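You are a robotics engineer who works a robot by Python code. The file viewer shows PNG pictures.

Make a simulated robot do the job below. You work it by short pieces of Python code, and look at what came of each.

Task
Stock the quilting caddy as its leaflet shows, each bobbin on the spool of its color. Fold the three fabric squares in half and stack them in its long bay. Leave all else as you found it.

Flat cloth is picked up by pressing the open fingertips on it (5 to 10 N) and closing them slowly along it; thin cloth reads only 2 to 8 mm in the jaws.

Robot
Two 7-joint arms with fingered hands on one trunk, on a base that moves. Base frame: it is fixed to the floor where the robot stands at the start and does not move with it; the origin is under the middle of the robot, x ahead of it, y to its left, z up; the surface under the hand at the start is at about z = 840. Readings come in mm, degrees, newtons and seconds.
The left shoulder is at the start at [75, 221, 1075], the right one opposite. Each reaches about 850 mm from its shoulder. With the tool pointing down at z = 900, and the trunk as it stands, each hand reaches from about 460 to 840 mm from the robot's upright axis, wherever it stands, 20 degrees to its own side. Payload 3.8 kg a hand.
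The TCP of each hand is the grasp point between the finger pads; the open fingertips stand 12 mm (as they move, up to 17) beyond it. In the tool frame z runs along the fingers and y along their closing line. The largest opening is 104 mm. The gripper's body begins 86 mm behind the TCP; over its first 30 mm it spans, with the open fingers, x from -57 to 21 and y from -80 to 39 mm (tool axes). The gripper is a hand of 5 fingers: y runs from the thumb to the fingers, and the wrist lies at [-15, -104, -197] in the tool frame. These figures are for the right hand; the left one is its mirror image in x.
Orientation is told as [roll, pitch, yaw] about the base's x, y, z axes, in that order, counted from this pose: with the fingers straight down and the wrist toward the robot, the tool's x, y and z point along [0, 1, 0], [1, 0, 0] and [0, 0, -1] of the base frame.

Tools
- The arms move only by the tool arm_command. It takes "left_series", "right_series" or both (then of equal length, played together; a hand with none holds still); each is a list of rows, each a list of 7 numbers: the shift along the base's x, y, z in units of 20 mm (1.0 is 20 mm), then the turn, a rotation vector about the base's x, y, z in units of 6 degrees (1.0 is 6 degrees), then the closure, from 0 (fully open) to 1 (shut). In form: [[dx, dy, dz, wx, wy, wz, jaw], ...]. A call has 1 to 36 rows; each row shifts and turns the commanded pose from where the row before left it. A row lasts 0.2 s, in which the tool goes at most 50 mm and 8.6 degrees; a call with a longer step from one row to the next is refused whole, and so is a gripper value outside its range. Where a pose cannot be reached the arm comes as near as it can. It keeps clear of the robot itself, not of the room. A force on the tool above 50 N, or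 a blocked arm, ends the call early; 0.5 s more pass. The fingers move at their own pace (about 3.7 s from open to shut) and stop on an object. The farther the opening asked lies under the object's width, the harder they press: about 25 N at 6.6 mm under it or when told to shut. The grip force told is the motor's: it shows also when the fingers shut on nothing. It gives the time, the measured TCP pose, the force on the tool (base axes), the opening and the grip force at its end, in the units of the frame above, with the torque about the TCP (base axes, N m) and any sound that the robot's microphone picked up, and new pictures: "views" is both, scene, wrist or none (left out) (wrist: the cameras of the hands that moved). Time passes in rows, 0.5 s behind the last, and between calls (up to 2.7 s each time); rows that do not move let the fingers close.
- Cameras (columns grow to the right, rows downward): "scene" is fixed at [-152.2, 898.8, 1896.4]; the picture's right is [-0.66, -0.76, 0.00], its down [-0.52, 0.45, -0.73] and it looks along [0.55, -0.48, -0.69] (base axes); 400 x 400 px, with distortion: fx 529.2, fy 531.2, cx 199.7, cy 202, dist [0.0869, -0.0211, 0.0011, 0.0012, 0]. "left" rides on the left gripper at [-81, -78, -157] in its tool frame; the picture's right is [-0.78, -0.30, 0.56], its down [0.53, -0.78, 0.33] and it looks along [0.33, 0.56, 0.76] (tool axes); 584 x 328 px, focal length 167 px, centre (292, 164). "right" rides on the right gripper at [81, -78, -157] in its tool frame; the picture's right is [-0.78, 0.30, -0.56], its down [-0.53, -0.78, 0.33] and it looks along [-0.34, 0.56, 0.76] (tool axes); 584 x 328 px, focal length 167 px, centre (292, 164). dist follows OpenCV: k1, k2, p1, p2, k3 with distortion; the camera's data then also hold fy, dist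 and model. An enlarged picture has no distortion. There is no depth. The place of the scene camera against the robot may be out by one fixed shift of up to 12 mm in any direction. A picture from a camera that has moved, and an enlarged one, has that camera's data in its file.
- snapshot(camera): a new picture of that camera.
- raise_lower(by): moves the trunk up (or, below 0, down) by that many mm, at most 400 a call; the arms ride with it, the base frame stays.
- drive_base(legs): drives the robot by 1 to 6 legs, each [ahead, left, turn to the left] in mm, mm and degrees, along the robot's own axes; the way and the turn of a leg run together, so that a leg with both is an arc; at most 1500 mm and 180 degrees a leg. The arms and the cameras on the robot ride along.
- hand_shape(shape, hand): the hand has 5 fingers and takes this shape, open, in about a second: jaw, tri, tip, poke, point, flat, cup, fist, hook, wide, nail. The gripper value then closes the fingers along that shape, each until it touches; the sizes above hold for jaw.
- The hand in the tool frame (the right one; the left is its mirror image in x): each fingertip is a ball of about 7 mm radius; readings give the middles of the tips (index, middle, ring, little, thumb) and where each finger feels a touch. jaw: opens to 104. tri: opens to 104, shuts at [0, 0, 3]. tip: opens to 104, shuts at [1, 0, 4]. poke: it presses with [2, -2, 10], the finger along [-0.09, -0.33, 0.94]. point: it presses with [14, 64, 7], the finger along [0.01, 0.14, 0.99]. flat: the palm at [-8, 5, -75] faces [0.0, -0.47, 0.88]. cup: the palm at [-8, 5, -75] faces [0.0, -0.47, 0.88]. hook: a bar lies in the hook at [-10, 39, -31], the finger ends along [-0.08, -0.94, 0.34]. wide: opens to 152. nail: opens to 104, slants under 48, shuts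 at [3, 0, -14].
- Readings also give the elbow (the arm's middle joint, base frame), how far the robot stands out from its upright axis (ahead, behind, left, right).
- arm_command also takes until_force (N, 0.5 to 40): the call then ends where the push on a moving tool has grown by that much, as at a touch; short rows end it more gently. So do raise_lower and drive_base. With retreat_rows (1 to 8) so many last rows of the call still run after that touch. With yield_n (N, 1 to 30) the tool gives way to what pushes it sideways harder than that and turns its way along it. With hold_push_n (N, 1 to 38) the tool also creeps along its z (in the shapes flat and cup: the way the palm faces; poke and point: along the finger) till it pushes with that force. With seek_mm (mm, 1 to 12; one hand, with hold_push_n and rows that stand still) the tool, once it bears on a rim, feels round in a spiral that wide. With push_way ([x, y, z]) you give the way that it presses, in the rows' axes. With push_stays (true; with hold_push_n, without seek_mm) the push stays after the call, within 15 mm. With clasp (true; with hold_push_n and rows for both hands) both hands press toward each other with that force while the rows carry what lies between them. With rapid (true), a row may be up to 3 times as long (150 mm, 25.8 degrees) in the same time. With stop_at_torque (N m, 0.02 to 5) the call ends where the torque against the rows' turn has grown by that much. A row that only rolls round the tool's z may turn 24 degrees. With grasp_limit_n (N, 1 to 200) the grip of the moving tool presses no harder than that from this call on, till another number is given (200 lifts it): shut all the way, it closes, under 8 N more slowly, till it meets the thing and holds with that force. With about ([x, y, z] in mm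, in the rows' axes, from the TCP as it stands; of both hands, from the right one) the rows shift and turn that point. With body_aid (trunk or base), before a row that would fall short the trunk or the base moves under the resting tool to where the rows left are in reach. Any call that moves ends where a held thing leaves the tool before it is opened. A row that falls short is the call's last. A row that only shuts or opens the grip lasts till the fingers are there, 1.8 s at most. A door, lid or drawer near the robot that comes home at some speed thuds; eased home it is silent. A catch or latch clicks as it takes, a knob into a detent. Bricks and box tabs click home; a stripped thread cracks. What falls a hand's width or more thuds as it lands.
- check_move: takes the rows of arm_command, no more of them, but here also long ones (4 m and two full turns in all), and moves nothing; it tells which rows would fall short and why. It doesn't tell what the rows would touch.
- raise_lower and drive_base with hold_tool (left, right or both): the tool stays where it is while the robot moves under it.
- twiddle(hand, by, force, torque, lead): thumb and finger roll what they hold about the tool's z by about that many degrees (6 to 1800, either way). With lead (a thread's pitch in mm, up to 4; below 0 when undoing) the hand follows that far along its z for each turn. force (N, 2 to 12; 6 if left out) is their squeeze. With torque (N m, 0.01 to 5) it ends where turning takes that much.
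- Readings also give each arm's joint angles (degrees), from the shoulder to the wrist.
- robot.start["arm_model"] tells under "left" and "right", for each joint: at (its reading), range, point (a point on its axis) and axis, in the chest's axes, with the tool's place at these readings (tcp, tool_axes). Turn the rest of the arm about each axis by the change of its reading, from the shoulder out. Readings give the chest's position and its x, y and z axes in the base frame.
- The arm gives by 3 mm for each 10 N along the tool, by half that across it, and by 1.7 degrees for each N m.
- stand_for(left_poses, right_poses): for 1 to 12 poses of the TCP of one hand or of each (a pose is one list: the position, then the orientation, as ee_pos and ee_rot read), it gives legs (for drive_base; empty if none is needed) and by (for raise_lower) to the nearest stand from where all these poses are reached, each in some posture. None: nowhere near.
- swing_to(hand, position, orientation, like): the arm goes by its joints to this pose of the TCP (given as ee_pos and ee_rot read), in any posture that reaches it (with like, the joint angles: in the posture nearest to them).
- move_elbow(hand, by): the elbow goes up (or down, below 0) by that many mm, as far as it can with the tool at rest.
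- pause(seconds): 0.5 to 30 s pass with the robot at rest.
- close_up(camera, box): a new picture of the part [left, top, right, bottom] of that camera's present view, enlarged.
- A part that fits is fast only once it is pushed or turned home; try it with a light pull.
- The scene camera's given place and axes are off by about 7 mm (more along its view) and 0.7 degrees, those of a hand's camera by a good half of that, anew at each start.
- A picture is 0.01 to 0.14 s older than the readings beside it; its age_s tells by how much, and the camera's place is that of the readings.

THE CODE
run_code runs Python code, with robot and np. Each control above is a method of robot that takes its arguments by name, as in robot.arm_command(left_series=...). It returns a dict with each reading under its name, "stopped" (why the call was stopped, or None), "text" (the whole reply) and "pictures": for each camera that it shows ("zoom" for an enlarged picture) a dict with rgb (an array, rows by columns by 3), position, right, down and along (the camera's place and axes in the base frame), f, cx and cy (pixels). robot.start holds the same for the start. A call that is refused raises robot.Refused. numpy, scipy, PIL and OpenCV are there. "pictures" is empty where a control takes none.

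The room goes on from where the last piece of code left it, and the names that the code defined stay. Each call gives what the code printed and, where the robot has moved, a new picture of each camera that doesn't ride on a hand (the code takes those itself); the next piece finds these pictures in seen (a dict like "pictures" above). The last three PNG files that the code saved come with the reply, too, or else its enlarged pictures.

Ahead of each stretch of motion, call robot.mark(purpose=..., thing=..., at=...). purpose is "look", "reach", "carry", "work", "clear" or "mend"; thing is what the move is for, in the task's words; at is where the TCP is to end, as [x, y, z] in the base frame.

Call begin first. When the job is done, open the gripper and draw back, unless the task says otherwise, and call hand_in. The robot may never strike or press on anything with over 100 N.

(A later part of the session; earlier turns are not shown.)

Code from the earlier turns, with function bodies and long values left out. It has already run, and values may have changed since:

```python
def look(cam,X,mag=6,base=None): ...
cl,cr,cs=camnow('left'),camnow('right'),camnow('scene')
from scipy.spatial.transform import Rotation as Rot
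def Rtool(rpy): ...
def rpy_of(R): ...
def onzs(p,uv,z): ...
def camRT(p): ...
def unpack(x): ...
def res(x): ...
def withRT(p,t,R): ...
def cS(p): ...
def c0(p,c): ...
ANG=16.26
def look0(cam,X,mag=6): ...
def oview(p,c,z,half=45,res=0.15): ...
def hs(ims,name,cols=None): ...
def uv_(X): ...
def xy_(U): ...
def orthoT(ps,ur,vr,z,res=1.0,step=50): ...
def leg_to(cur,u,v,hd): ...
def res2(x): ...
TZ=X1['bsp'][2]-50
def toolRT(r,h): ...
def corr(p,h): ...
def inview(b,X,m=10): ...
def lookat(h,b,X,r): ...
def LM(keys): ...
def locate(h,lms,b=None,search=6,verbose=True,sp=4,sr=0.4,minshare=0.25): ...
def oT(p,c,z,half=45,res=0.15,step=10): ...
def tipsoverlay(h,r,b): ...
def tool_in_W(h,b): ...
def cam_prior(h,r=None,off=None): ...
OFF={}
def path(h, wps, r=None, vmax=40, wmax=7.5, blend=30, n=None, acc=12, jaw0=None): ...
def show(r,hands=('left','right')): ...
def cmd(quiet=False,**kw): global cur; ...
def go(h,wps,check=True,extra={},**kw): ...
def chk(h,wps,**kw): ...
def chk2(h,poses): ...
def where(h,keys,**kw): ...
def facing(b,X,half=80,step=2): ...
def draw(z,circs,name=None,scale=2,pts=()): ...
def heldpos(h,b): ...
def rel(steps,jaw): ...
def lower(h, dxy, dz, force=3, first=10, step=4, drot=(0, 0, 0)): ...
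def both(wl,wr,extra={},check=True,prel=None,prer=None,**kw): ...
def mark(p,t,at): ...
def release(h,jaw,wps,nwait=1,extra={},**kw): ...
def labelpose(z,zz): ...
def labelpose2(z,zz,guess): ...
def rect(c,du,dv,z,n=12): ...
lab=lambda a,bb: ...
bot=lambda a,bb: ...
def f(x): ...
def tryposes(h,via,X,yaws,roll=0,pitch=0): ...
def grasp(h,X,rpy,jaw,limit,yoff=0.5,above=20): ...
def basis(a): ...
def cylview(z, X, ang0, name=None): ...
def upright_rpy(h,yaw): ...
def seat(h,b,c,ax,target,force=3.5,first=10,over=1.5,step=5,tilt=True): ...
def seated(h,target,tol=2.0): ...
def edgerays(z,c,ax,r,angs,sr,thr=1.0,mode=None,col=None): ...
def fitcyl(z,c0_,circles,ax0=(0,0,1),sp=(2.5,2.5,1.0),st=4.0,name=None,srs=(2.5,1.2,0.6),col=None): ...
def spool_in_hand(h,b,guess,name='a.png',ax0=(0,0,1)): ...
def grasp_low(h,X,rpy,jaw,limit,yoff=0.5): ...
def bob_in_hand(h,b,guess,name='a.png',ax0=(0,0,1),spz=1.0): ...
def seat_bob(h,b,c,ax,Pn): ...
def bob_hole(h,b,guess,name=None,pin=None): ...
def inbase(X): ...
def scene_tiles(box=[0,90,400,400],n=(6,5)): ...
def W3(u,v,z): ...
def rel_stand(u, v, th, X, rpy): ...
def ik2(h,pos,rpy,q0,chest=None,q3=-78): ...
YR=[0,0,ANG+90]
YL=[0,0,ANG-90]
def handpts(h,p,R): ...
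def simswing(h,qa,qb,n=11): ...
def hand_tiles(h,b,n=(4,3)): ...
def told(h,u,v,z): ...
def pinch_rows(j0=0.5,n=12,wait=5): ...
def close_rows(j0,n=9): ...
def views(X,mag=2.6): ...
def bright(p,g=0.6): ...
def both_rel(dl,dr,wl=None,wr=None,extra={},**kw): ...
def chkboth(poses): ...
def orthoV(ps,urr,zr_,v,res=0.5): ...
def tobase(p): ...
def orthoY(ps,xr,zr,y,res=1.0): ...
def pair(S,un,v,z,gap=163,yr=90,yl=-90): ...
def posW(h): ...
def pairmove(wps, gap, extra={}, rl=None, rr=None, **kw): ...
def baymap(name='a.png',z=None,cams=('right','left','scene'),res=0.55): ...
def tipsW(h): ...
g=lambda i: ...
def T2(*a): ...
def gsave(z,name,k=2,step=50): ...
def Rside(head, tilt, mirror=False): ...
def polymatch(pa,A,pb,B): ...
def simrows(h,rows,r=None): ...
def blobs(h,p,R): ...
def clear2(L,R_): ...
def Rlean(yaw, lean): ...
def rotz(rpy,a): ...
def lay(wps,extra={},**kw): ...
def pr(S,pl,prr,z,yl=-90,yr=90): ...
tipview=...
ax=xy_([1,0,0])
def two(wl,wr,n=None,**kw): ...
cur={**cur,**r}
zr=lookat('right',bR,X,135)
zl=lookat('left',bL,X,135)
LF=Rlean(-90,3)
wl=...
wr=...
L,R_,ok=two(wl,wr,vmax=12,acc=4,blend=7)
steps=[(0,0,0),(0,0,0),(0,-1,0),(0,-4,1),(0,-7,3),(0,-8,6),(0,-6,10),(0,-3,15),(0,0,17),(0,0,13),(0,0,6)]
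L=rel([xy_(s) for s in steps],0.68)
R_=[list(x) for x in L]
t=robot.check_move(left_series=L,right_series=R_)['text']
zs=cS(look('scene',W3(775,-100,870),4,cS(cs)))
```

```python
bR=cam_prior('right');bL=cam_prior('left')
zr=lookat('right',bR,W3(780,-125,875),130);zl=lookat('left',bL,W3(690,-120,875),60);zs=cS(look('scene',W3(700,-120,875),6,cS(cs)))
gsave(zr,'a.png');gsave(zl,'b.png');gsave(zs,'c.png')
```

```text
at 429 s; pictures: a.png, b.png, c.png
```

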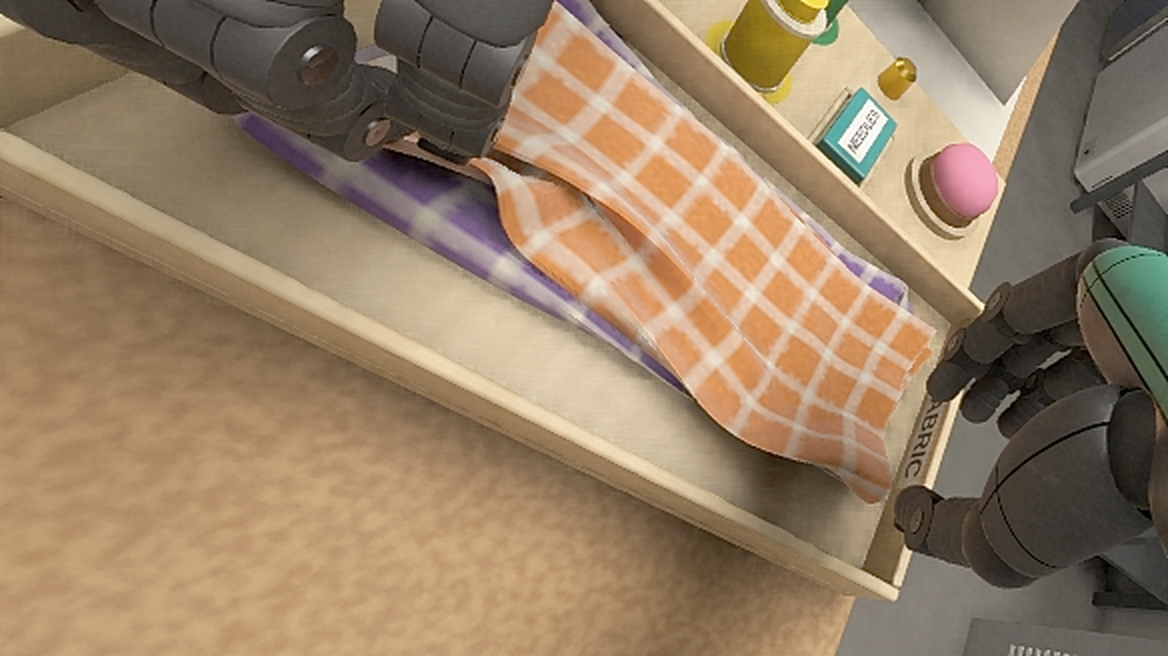

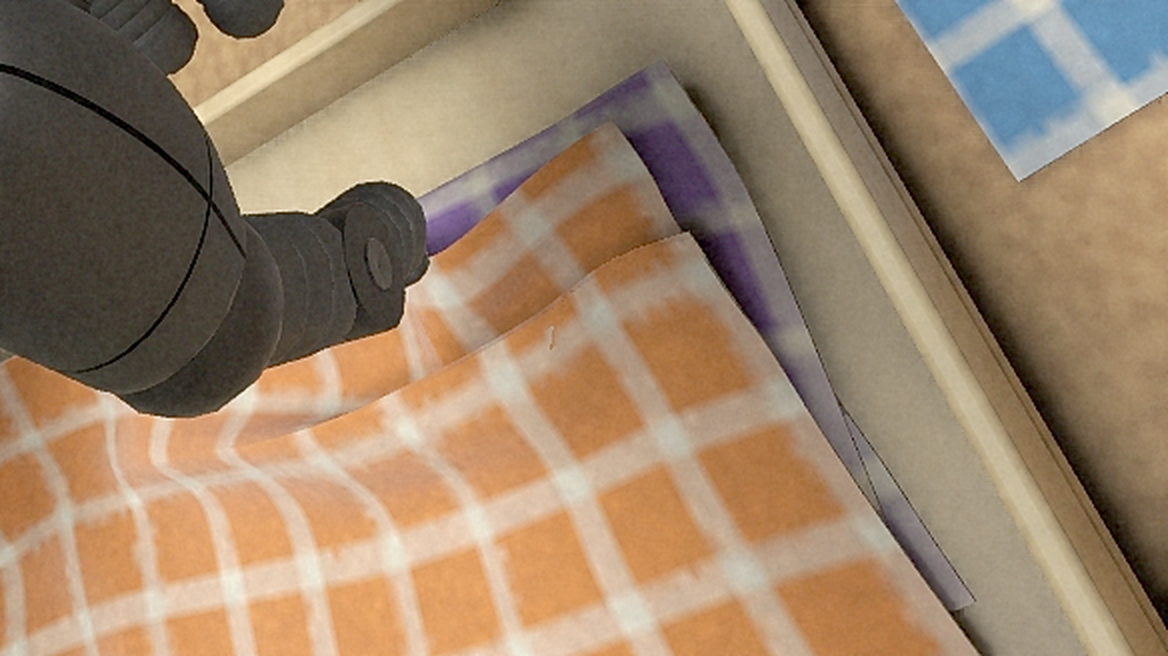

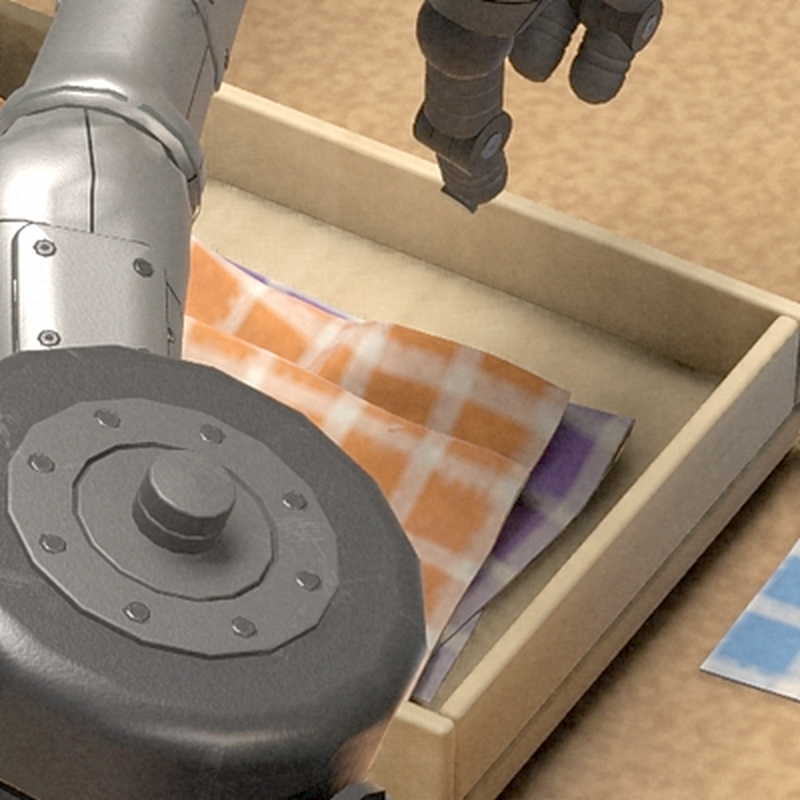

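```python
print('near fold tip');T2((zl,613,122),(zs,570,390))
print('near pleat tip');T2((zl,690,233),(zs,530,468))
print('fold 25');T2((zl,515,200),(zs,468,350))
print('fold 50');T2((zl,425,270),(zs,378,325))
print('k3 r1');T2((zl,675,440),(zs,400,535))
zs2=cS(look('scene',W3(860,-120,875),6,cS(cs)));gsave(zs2,'a.png')
zr2=lookat('right',bR,W3(870,-110,875),60);gsave(zr2,'b.png')
zl2=lookat('left',bL,W3(870,-100,875),60);gsave(zl2,'c.png')
```

```text
near fold tip
[ 664.34 -145.57  874.54] ([1.6919881315000402, 1.691988131500034],)
near pleat tip
[ 661.31 -120.6   869.12] ([1.5723940252162896, 1.5723940252164015],)
fold 25
[ 689.74 -139.48  879.88] ([2.1007729616752786, 2.10077296167545],)
fold 50
[ 714.21 -135.31  880.48] ([1.1514764164123754, 1.15147641641233],)
k3 r1
[681.92 -89.27 862.53] ([0.6713514143638171, 0.6713514143637861],)
at 429 s; pictures: a.png, b.png, c.png
```

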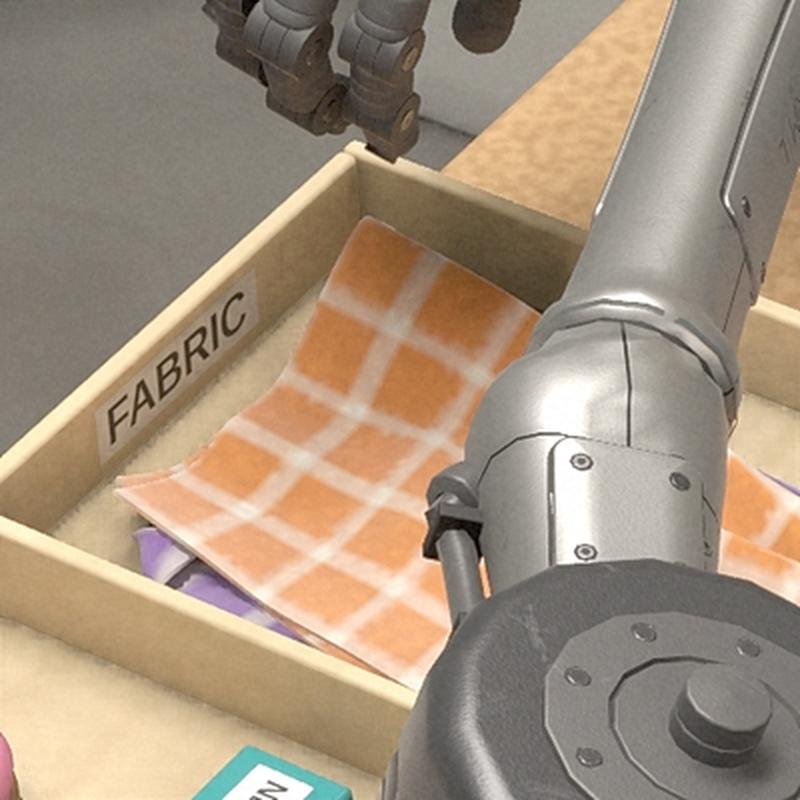

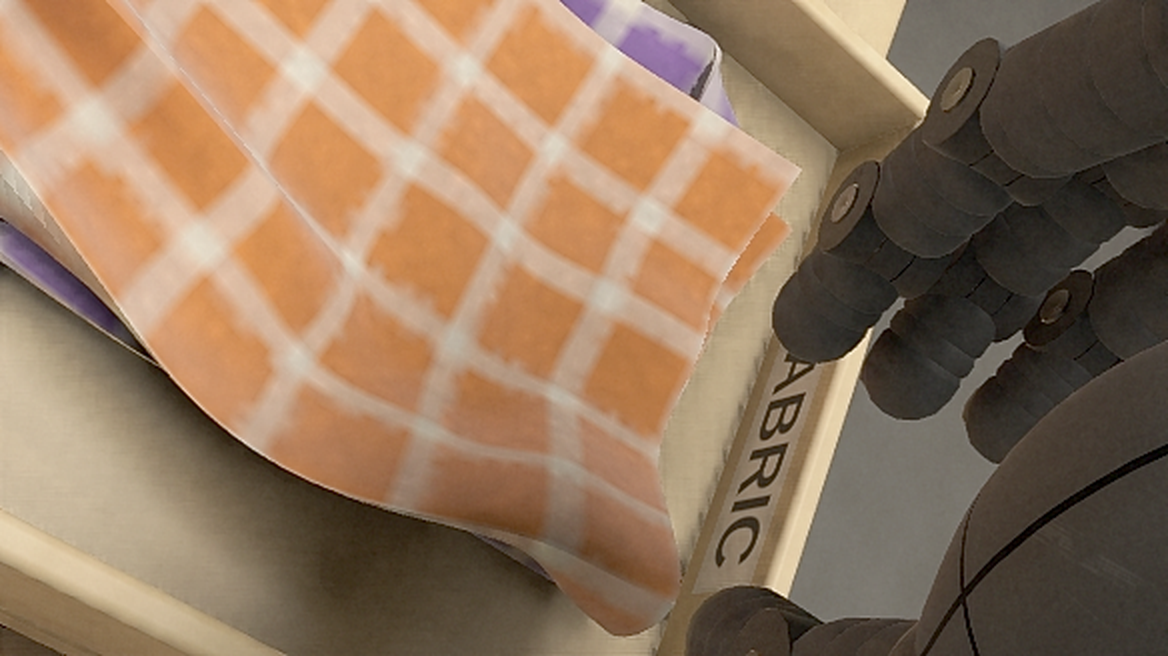

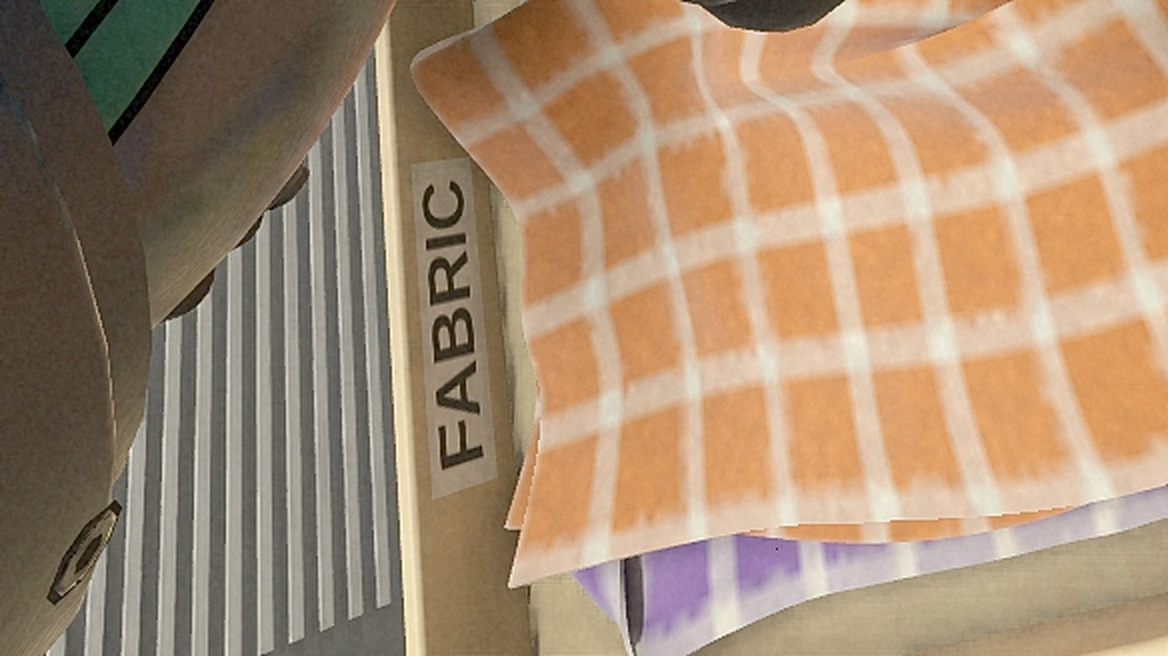

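```python
mark('reach','blue fabric square',W3(383,-231,868))
r=robot.drive_base(legs=[leg_to(cur,58,72,ANG)]);cur={**cur,**r};show(r)
print(uv_(np.array(cur['robot x, y, heading'][:2])),posW('left'),posW('right'))
def Rtilt(yaw,a):
    # rel yaw, then tilted about the table's u axis (a>0 lifts the +v side)
    return list(rpy_of(Rot.from_rotvec(np.radians(a)*xy_([1,0,0])).as_matrix()@Rtool([0,0,ANG+yaw])))
BL=Rtilt(-90,-1.2);BR=Rtilt(90,0.9)
wl=[(told('left',430,-215,935),YL,0.35),(told('left',383,-231,895),BL,0.27),(told('left',383,-231,868),BL,0.27)]
wr=[(told('right',605,-222,955),Rlean(89,2),0.4),(told('right',568,-232,915),BR,0.27),(told('right',568,-232,868),BR,0.27)]
L,R_,ok=two(wl,wr,vmax=22,acc=6)
T_=scene_tiles([220,130,360,260],(3,3))
hs([orthoT(T_,(330,640),(-390,-80),TZ+3,0.5,25)],'a.png')
```

```text
t 430.7 stopped None {}
  left [569.1, 11.1, 957.6] [3.1, 0.1, -74.0] F [0.1, 0.7, 0.6] open 33.9 grip 0.1 elbow [329.0, 361.9, 1159.0] q [119.8, -1.9, -98.2, 69.9, -59.4, 52.5, 155.0]
  right [760.0, 51.0, 953.1] [-8.7, -0.3, 104.6] F [0.1, -0.3, 0.1] open 33.3 grip 0.1 elbow [463.0, -142.9, 1074.9] q [98.8, 28.8, -56.8, 38.2, 98.6, -92.0, -81.1]
[59.51 75.46] [ 552.51 -150.67  954.91] [ 739.37 -162.08  954.68]
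16 clear 52 gap 174 187 every row is in reach
at 431 s; pictures: scene, a.png
```

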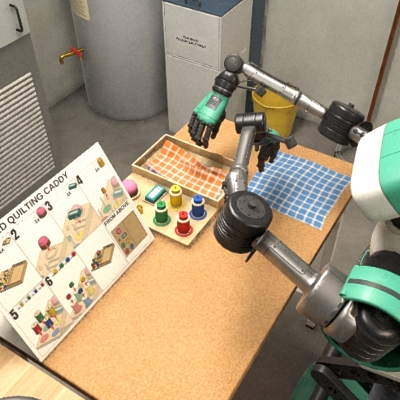

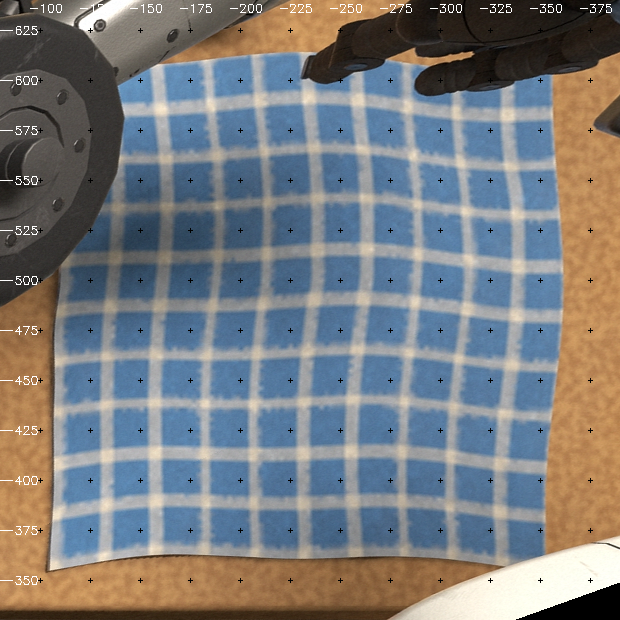

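```python
wl=[(told('left',432,-215,935),YL,0.35),(told('left',386,-229,895),BL,0.27),(told('left',386,-229,867),BL,0.27)]
wr=[(told('right',605,-222,955),Rlean(89,2),0.4),(told('right',568,-233,915),BR,0.27),(told('right',568,-233,867),BR,0.27)]
L,R_,ok=two(wl,wr,vmax=22,acc=6)
if ok:
    r=cmd(left_series=L,right_series=R_)
    print(posW('left'),posW('right'))
    tipview('a.png',(340,630),(-370,-90),TZ+3,res=0.47)
    print(tipsW('left'),tipsW('right'))
```

```text
16 clear 52 gap 172 187 every row is in reach
t 434.1 stopped None {}
  left [430.7, -110.6, 870.0] [0.0, -1.0, -73.8] F [-0.3, 0.5, 0.7] open 75.3 grip 0.1 elbow [297.8, 263.3, 1221.9] q [138.5, -20.3, -117.2, 87.7, -42.4, 20.1, 172.4]
  right [614.5, -64.6, 865.8] [-0.3, -0.8, 106.2] F [0.0, -0.1, 0.1] open 76.2 grip 0.0 elbow [367.1, -314.0, 1020.0] q [70.7, 65.6, -50.8, 87.4, 112.8, -86.9, -72.1]
  * left joints allow a turn about the tool's z of: [50.0, 0.0]
  * right joints allow a turn about the tool's z of: [220.0, -110.0]
[ 385.57 -228.75  867.31] [ 567.33 -232.31  867.38]
[[ 380.12 -272.92  863.78]
 [ 396.72 -274.53  863.81]
 [ 413.12 -273.28  867.69]
 [ 428.22 -276.27  880.84]
 [ 385.92 -182.41  863.5 ]] [[ 561.3  -186.75  863.79]
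 [ 578.69 -188.18  864.56]
 [ 595.87 -187.64  867.56]
 [ 609.7  -187.07  882.54]
 [ 567.09 -278.76  863.43]]
at 434 s; pictures: scene, a.png
```

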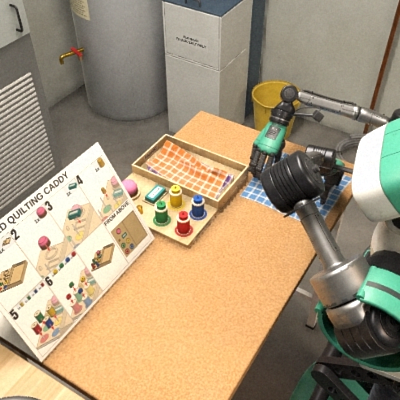

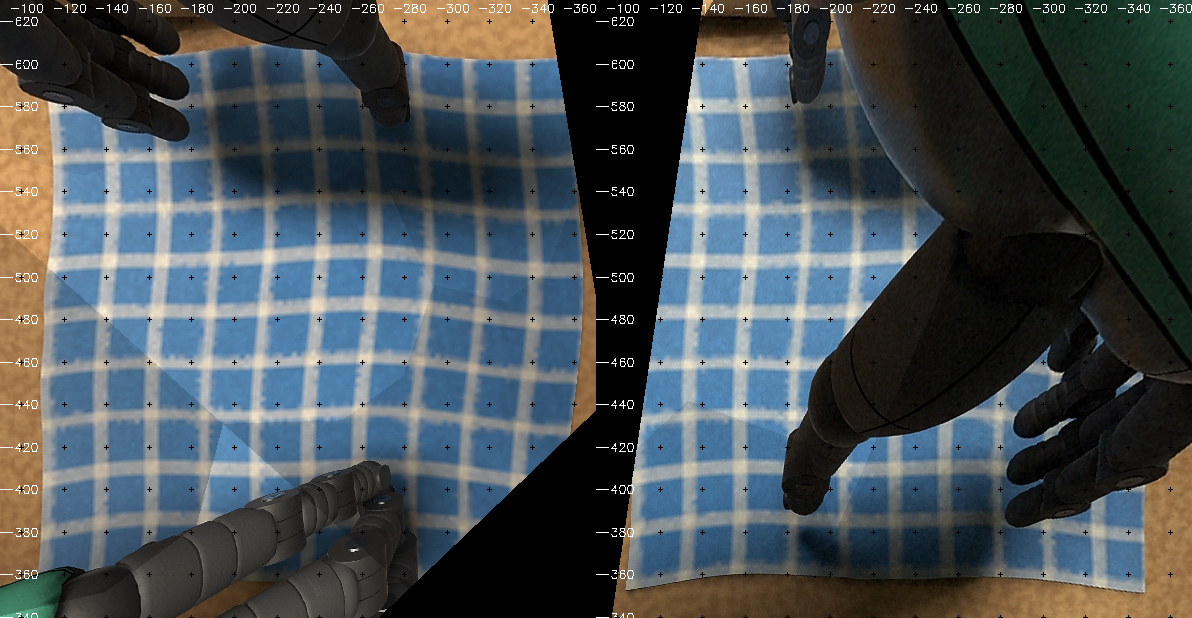

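```python
mark('reach','blue fabric square',W3(386,-227,851))
dl=xy_([0,2,0]);dr=xy_([0,-4,0])
L=rel([dl*0.6+[0,0,-6],dl*0.4+[0,0,-5]]+[(0,0,0)]*5,0.27);R_=rel([dr*0.6+[0,0,-6],dr*0.4+[0,0,-4.5]]+[(0,0,0)]*5,0.27)
print(robot.check_move(left_series=rel([dl+[0,0,-18]],0.27),right_series=rel([dr+[0,0,-18]],0.27))['text'][:300])
r=cmd(left_series=L,right_series=R_,hold_push_n=10)
print(posW('left'),posW('right'));print(tipsW('left'),tipsW('right'))
```

```text
every row is in reach
left fingertips at the last pose, as now bent (base frame): [[436.0, -152.0, 849.0], [453.0, -149.0, 849.0], [469.0, -144.0, 853.0], [484.0, -141.0, 867.0], [417.0, -64.0, 848.0]]
right fingertips at the last pose, as now bent (base frame): [[597.0, -27.0, 845.0], [614.0, -22.0
t 436.0 stopped None {}
  left [429.6, -108.7, 849.6] [0.2, -0.5, -73.7] F [-0.7, 1.2, 9.9] open 77.1 grip 11.1 elbow [301.1, 255.0, 1214.0] q [137.2, -22.1, -119.5, 87.1, -42.4, 18.3, 172.3]
  right [615.2, -67.5, 850.1] [-0.6, -0.2, 106.0] F [-0.9, 0.1, 12.4] open 78.0 grip 2.7 elbow [365.7, -313.9, 1015.0] q [69.0, 65.6, -51.0, 86.8, 111.8, -85.5, -73.6]
  * left_mean force: [-0.24, 0.44, 8.82]
  * right_mean force: [-0.49, 0.19, 10.15]
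  * left joints allow a turn about the tool's z of: [50.0, 0.0]
  * right joints allow a turn about the tool's z of: [220.0, -110.0]
[ 385.05 -226.62  846.91] [ 567.19 -235.29  851.68]
[[ 379.69 -270.76  842.98]
 [ 396.29 -272.35  843.05]
 [ 413.58 -270.1   846.99]
 [ 427.03 -271.37  861.15]
 [ 385.32 -180.25  843.51]] [[ 561.34 -189.75  847.58]
 [ 577.94 -189.93  847.55]
 [ 595.89 -190.72  851.54]
 [ 609.34 -189.94  866.58]
 [ 566.81 -281.78  848.22]]
at 436 s; pictures: scene
```

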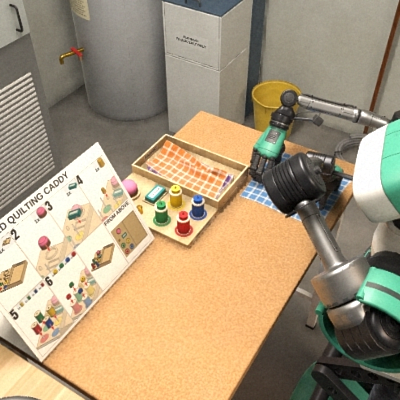

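```python
rows=rel([(0,0,0)]*4,1.0)
r=cmd(left_series=rows,right_series=rows,hold_push_n=9,grasp_limit_n=15)
print(cur['left_fingertips'],cur['right_fingertips'])
print(tipsW('left'),tipsW('right'))
tipview('a.png',(340,630),(-370,-90),TZ+3,res=0.47)
bL=cam_prior('left');bR=cam_prior('right')
hs([g(lookat('right',bR,W3(560,-235,845),45)['rgb']),g(lookat('left',bL,W3(378,-228,845),45)['rgb'])],'b.png',2)
```

```text
t 437.5 stopped None {}
  left [431.0, -110.5, 847.8] [0.2, -1.5, -73.7] F [1.6, -2.6, 6.1] open 24.0 grip 15.0 elbow [302.0, 255.9, 1214.0] q [137.0, -22.0, -119.8, 87.6, -42.6, 16.7, 172.2]
  right [615.5, -67.2, 848.4] [-0.3, -1.1, 106.1] F [-0.6, 2.0, 3.8] open 29.4 grip 14.8 elbow [366.0, -313.0, 1014.1] q [68.6, 65.5, -50.9, 86.4, 112.6, -85.5, -74.1]
  * left_mean force: [0.43, -0.36, 6.27]
  * right_mean force: [0.79, -3.52, 7.89]
  * left joints allow a turn about the tool's z of: [50.0, 0.0]
  * right joints allow a turn about the tool's z of: [220.0, -110.0]
[[-6.1, 11.6, 1.6], [10.8, 17.0, 1.7], [26.8, 15.5, 0.2], [43.3, 17.1, -11.8], [-0.6, -4.1, -2.7]] [[5.6, 16.6, 1.3], [-11.1, 19.4, 2.4], [-26.3, 19.4, 0.9], [-43.6, 20.1, -12.5], [1.8, -6.3, -1.8]]
[[ 379.8  -240.39  843.79]
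 [ 396.7  -245.77  843.89]
 [ 412.7  -244.22  845.41]
 [ 429.16 -245.49  857.5 ]
 [ 385.27 -224.57  847.7 ]] [[ 562.01 -218.45  848.97]
 [ 578.72 -215.68  848.02]
 [ 593.92 -215.75  849.59]
 [ 611.15 -215.36  863.1 ]
 [ 565.73 -241.42  851.65]]
at 439 s; pictures: scene, a.png, b.png
```

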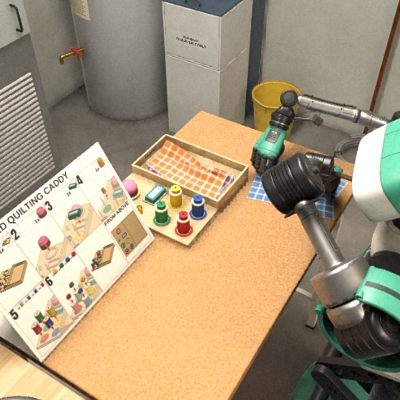

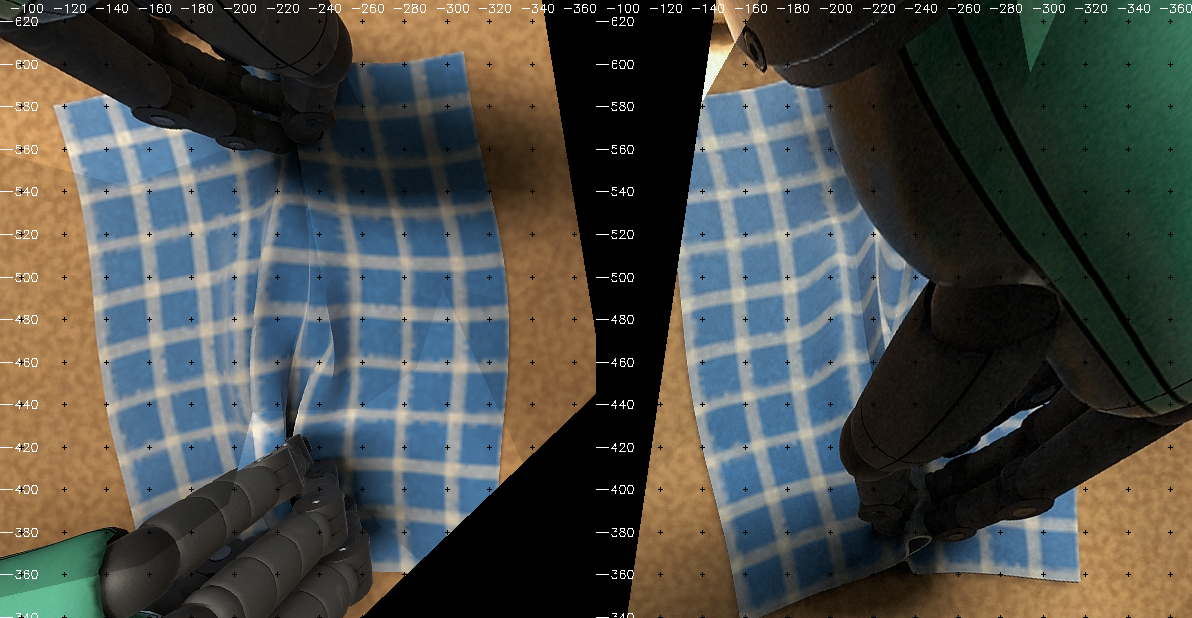

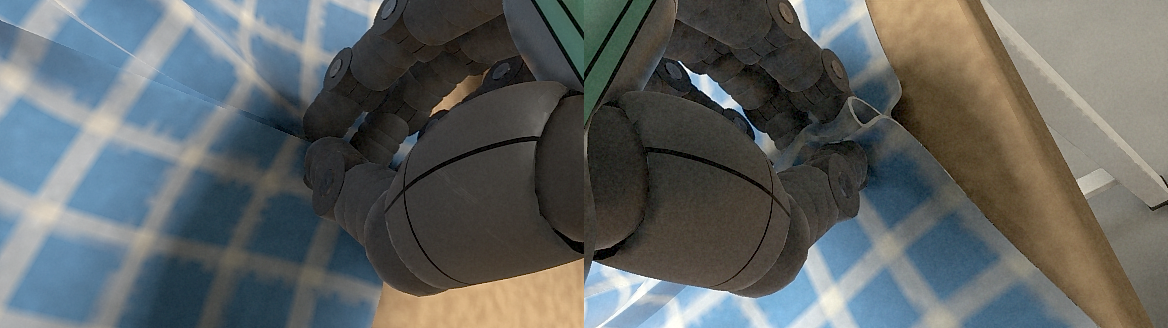

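```python
mark('mend','blue fabric square',W3(567,-221,851))
rows=[[0,0,3/20,0,0,0,0.73]]
for dv,dz,a in((4,2.5,-0.9),(6,0.5,-0.9),(4.5,0,-0.8)):
    rows+=rel([np.r_[xy_([0,dv,dz]),ax*a]],0.73)
rows+=rel([(0,0,0)]*2,0.73)
r=cmd(right_series=rows)
print(tipsW('right'))
tipview('a.png',(340,630),(-370,-90),TZ+3,res=0.47)
bR=cam_prior('right');gsave(lookat('right',bR,W3(560,-228,845),50),'b.png')
```

```text
t 440.2 stopped None {}
  right [611.3, -55.1, 853.2] [0.0, 1.8, 106.0] F [0.1, -0.5, 0.2] open 28.8 grip 0.1 elbow [370.0, -310.0, 1014.9] q [70.0, 64.5, -51.4, 89.2, 109.4, -85.7, -69.7]
  * left_mean force: [1.78, -0.95, 10.46]
  * right_mean force: [0.03, -0.34, 0.1]
  * right joints allow a turn about the tool's z of: [220.0, -110.0]
[[ 561.01 -201.22  849.62]
 [ 577.9  -202.16  850.75]
 [ 594.11 -201.46  853.33]
 [ 609.02 -199.52  866.07]
 [ 566.61 -244.18  852.47]]
at 440 s; pictures: scene, a.png, b.png
```

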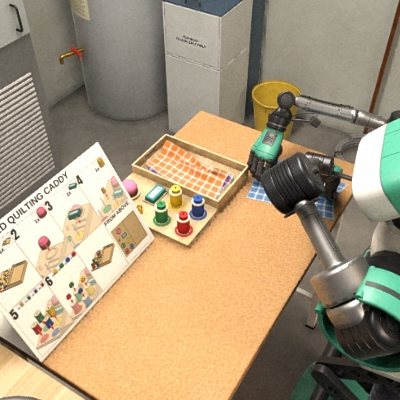

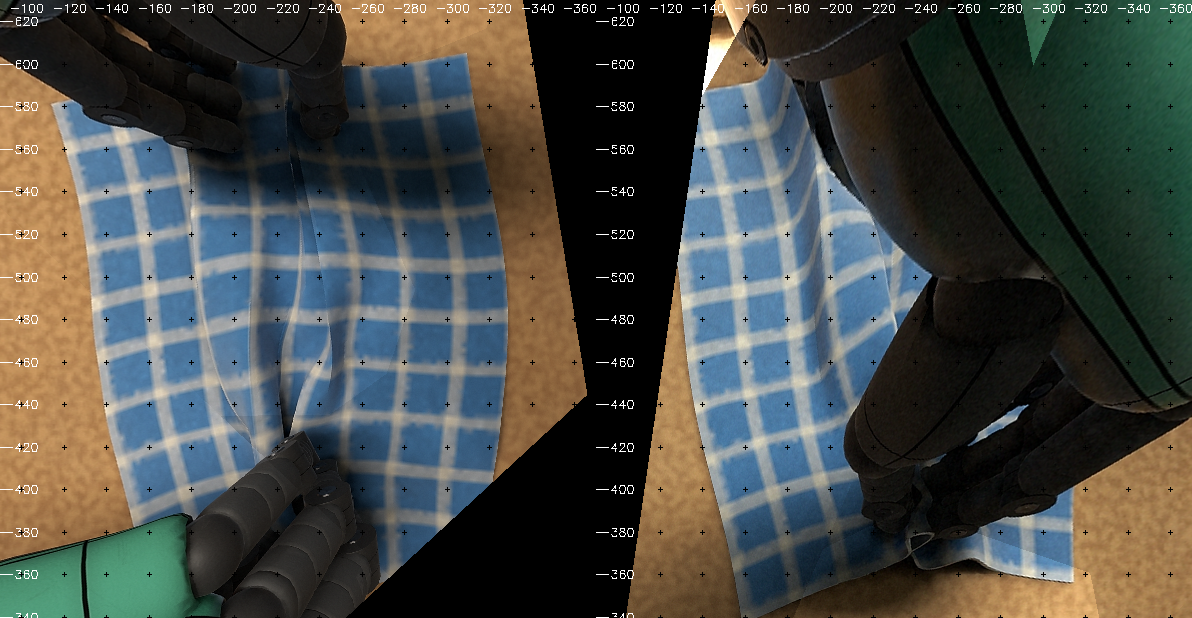

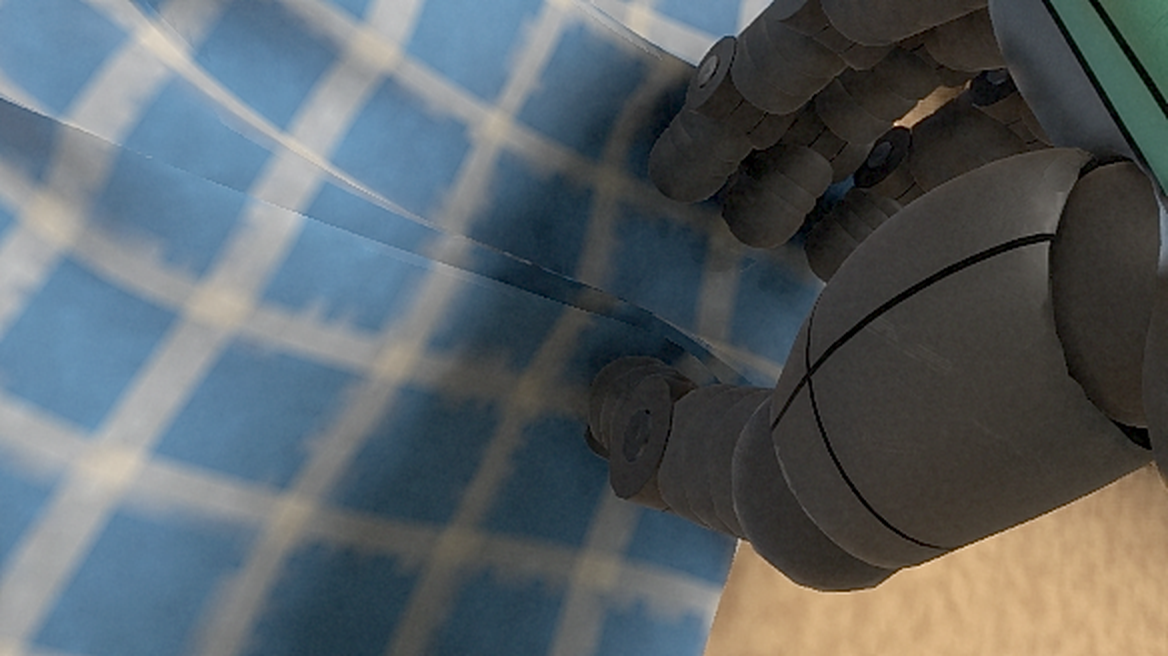

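```python
du=181.2-59.5
wl=[(told('left',387,-227,880),YL,1.0),(told('left',440,-215,1000),Rlean(-97,0),1.0),(told('left',685-du,-120,1128),Rlean(-112,0),1.0)]
wr=[(told('right',572,-225,905),YR,0.6),(told('right',650,-255,975),Rlean(70,0),0.5),(told('right',825-du,-250,1012),list(rpy_of(Rside(128,28))),0.45)]
n=24
R_=path('right',wr,n=16,vmax=22,acc=5)+rel([(0,0,0)]*(n-16),0.45)
L=rel([(0,0,0)]*2+[(0,0,1),(0,0,2)],1.0)
e=simrows('left',L)[-1]
L+=path('left',wl,r={'left_ee_pos':e[0],'left_ee_rot':rpy_of(e[1])},n=n-4,vmax=22,acc=3.5)
t=robot.check_move(left_series=L,right_series=R_)['text'];print(clear2(L,R_),t[:300])
```

```text
[(64, 181), (66, 181), (73, 183), (83, 186), (97, 195), (114, 210), (127, 229), (136, 247), (142, 261), (146, 268), (147, 268), (146, 264), (147, 261), (145, 256), (139, 249), (132, 240), (122, 230), (113, 222), (108, 217), (106, 215), (107, 215), (109, 216), (108, 218), (108, 219), (109, 220)] every row is in reach
left fingertips at the last pose, as now bent (base frame): [[562.0, 35.0, 1121.0], [581.0, 36.0, 1121.0], [596.0, 38.0, 1124.0], [612.0, 35.0, 1137.0], [568.0, 48.0, 1125.0]]
right fingertips at the last pose, as now bent (base frame): [[756.0, -22.0, 1009.0], [769.0, -31.0, 1
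at 440 s; pictures: scene
```

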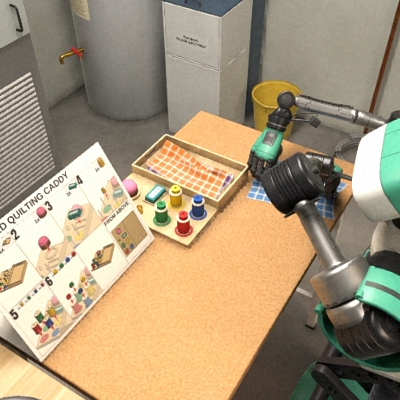

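```python
mark('mend','blue fabric square',W3(685-du,-120,1128))
r=cmd(left_series=L,right_series=R_)
print(posW('left'),posW('right'),cur['left_fingertips'])
bR=cam_prior('right');bL=cam_prior('left')
X=W3(735-du,-147,990)
zr=lookat('right',bR,X,90);zl=lookat('left',bL,X,100);zs=cS(look('scene',X,3.6,cS(cs)))
gsave(zr,'a.png');gsave(zl,'b.png');gsave(zs,'c.png')
print(uv_(np.array(bR['position'])),uv_(np.array(bL['position'])))
```

```text
t 445.6 stopped None {}
  left [568.8, 45.4, 1125.0] [-0.1, 0.5, -95.6] F [-0.4, 0.6, 0.5] open 2.7 grip 15.4 elbow [306.9, 244.1, 1195.0] q [128.1, -24.3, -78.1, 12.8, -50.7, 97.7, 118.3]
  right [750.0, -43.2, 1009.8] [28.1, -0.3, 54.6] F [-0.5, -0.1, 0.3] open 55.8 grip 0.1 elbow [455.1, -176.2, 1103.1] q [103.7, 35.0, -53.0, 25.3, 101.2, -97.4, -33.7]
  * left joints allow a turn about the tool's z of: [0.0, 0.0]
  * right joints allow a turn about the tool's z of: [110.0, 0.0]
[ 561.83 -117.66 1122.31] [ 703.4  -249.71 1011.38] [[-7.4, 10.7, 4.8], [11.2, 6.6, 3.2], [27.1, 3.0, 0.3], [42.2, 4.5, -11.5], [-2.4, -1.9, 1.0]]
[ 641.69 -303.44 1186.15] [ 512.36  -15.88 1287.32]
at 448 s; pictures: scene, a.png, b.png, c.png
```

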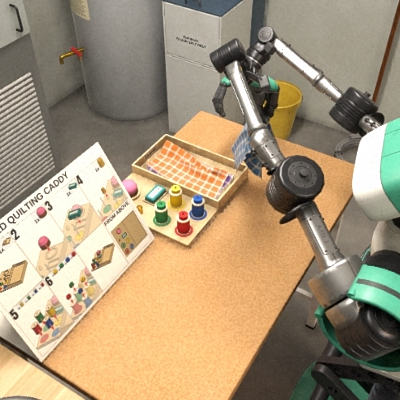

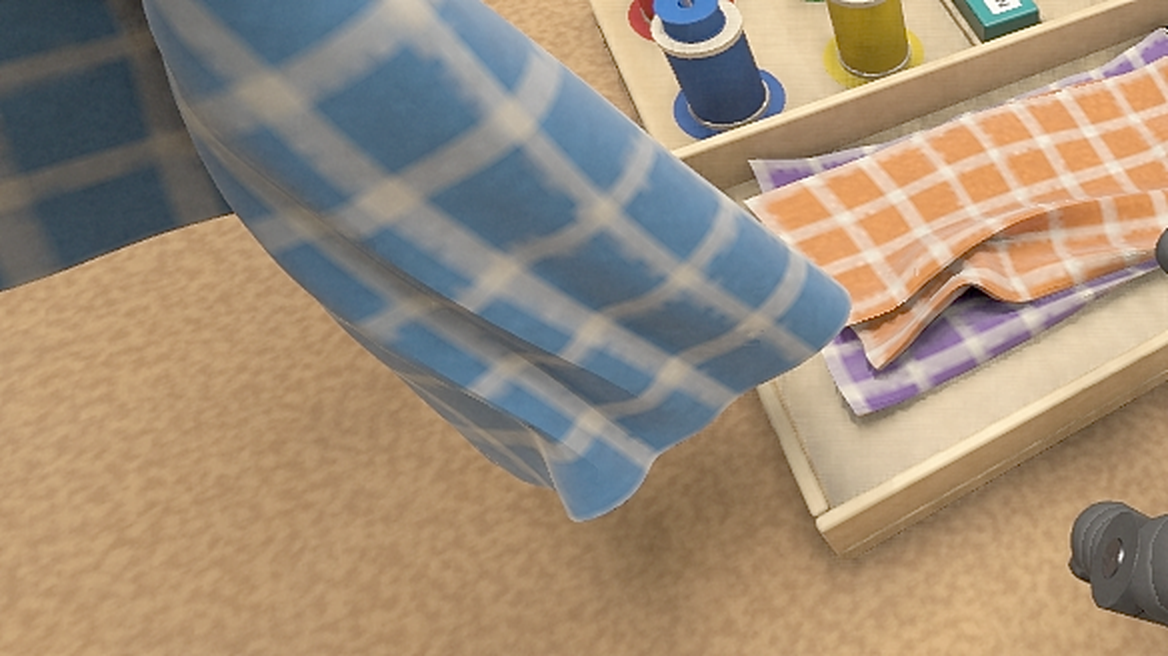

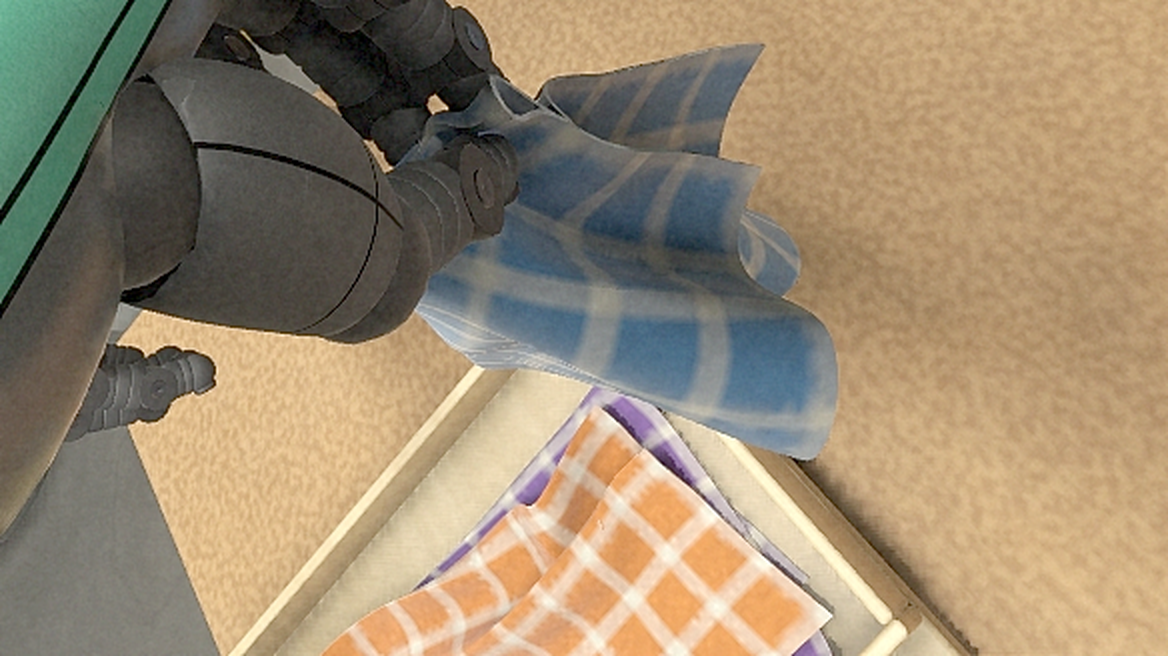

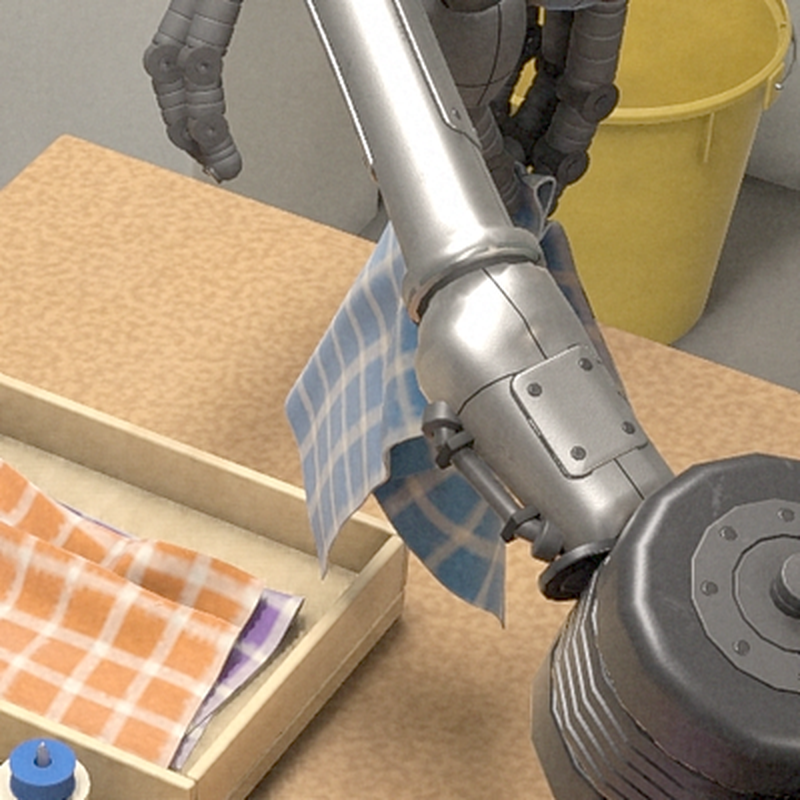

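```python
z2a=lookat('right',bR,W3(605,-170,950),58);gsave(z2a,'a.png')
zs=cS(look('scene',W3(605,-140,950),6,cS(cs)));gsave(zs,'b.png')
zl=lookat('left',bL,W3(605,-140,950),70);gsave(zl,'c.png')
```

```text
at 448 s; pictures: a.png, b.png, c.png
```

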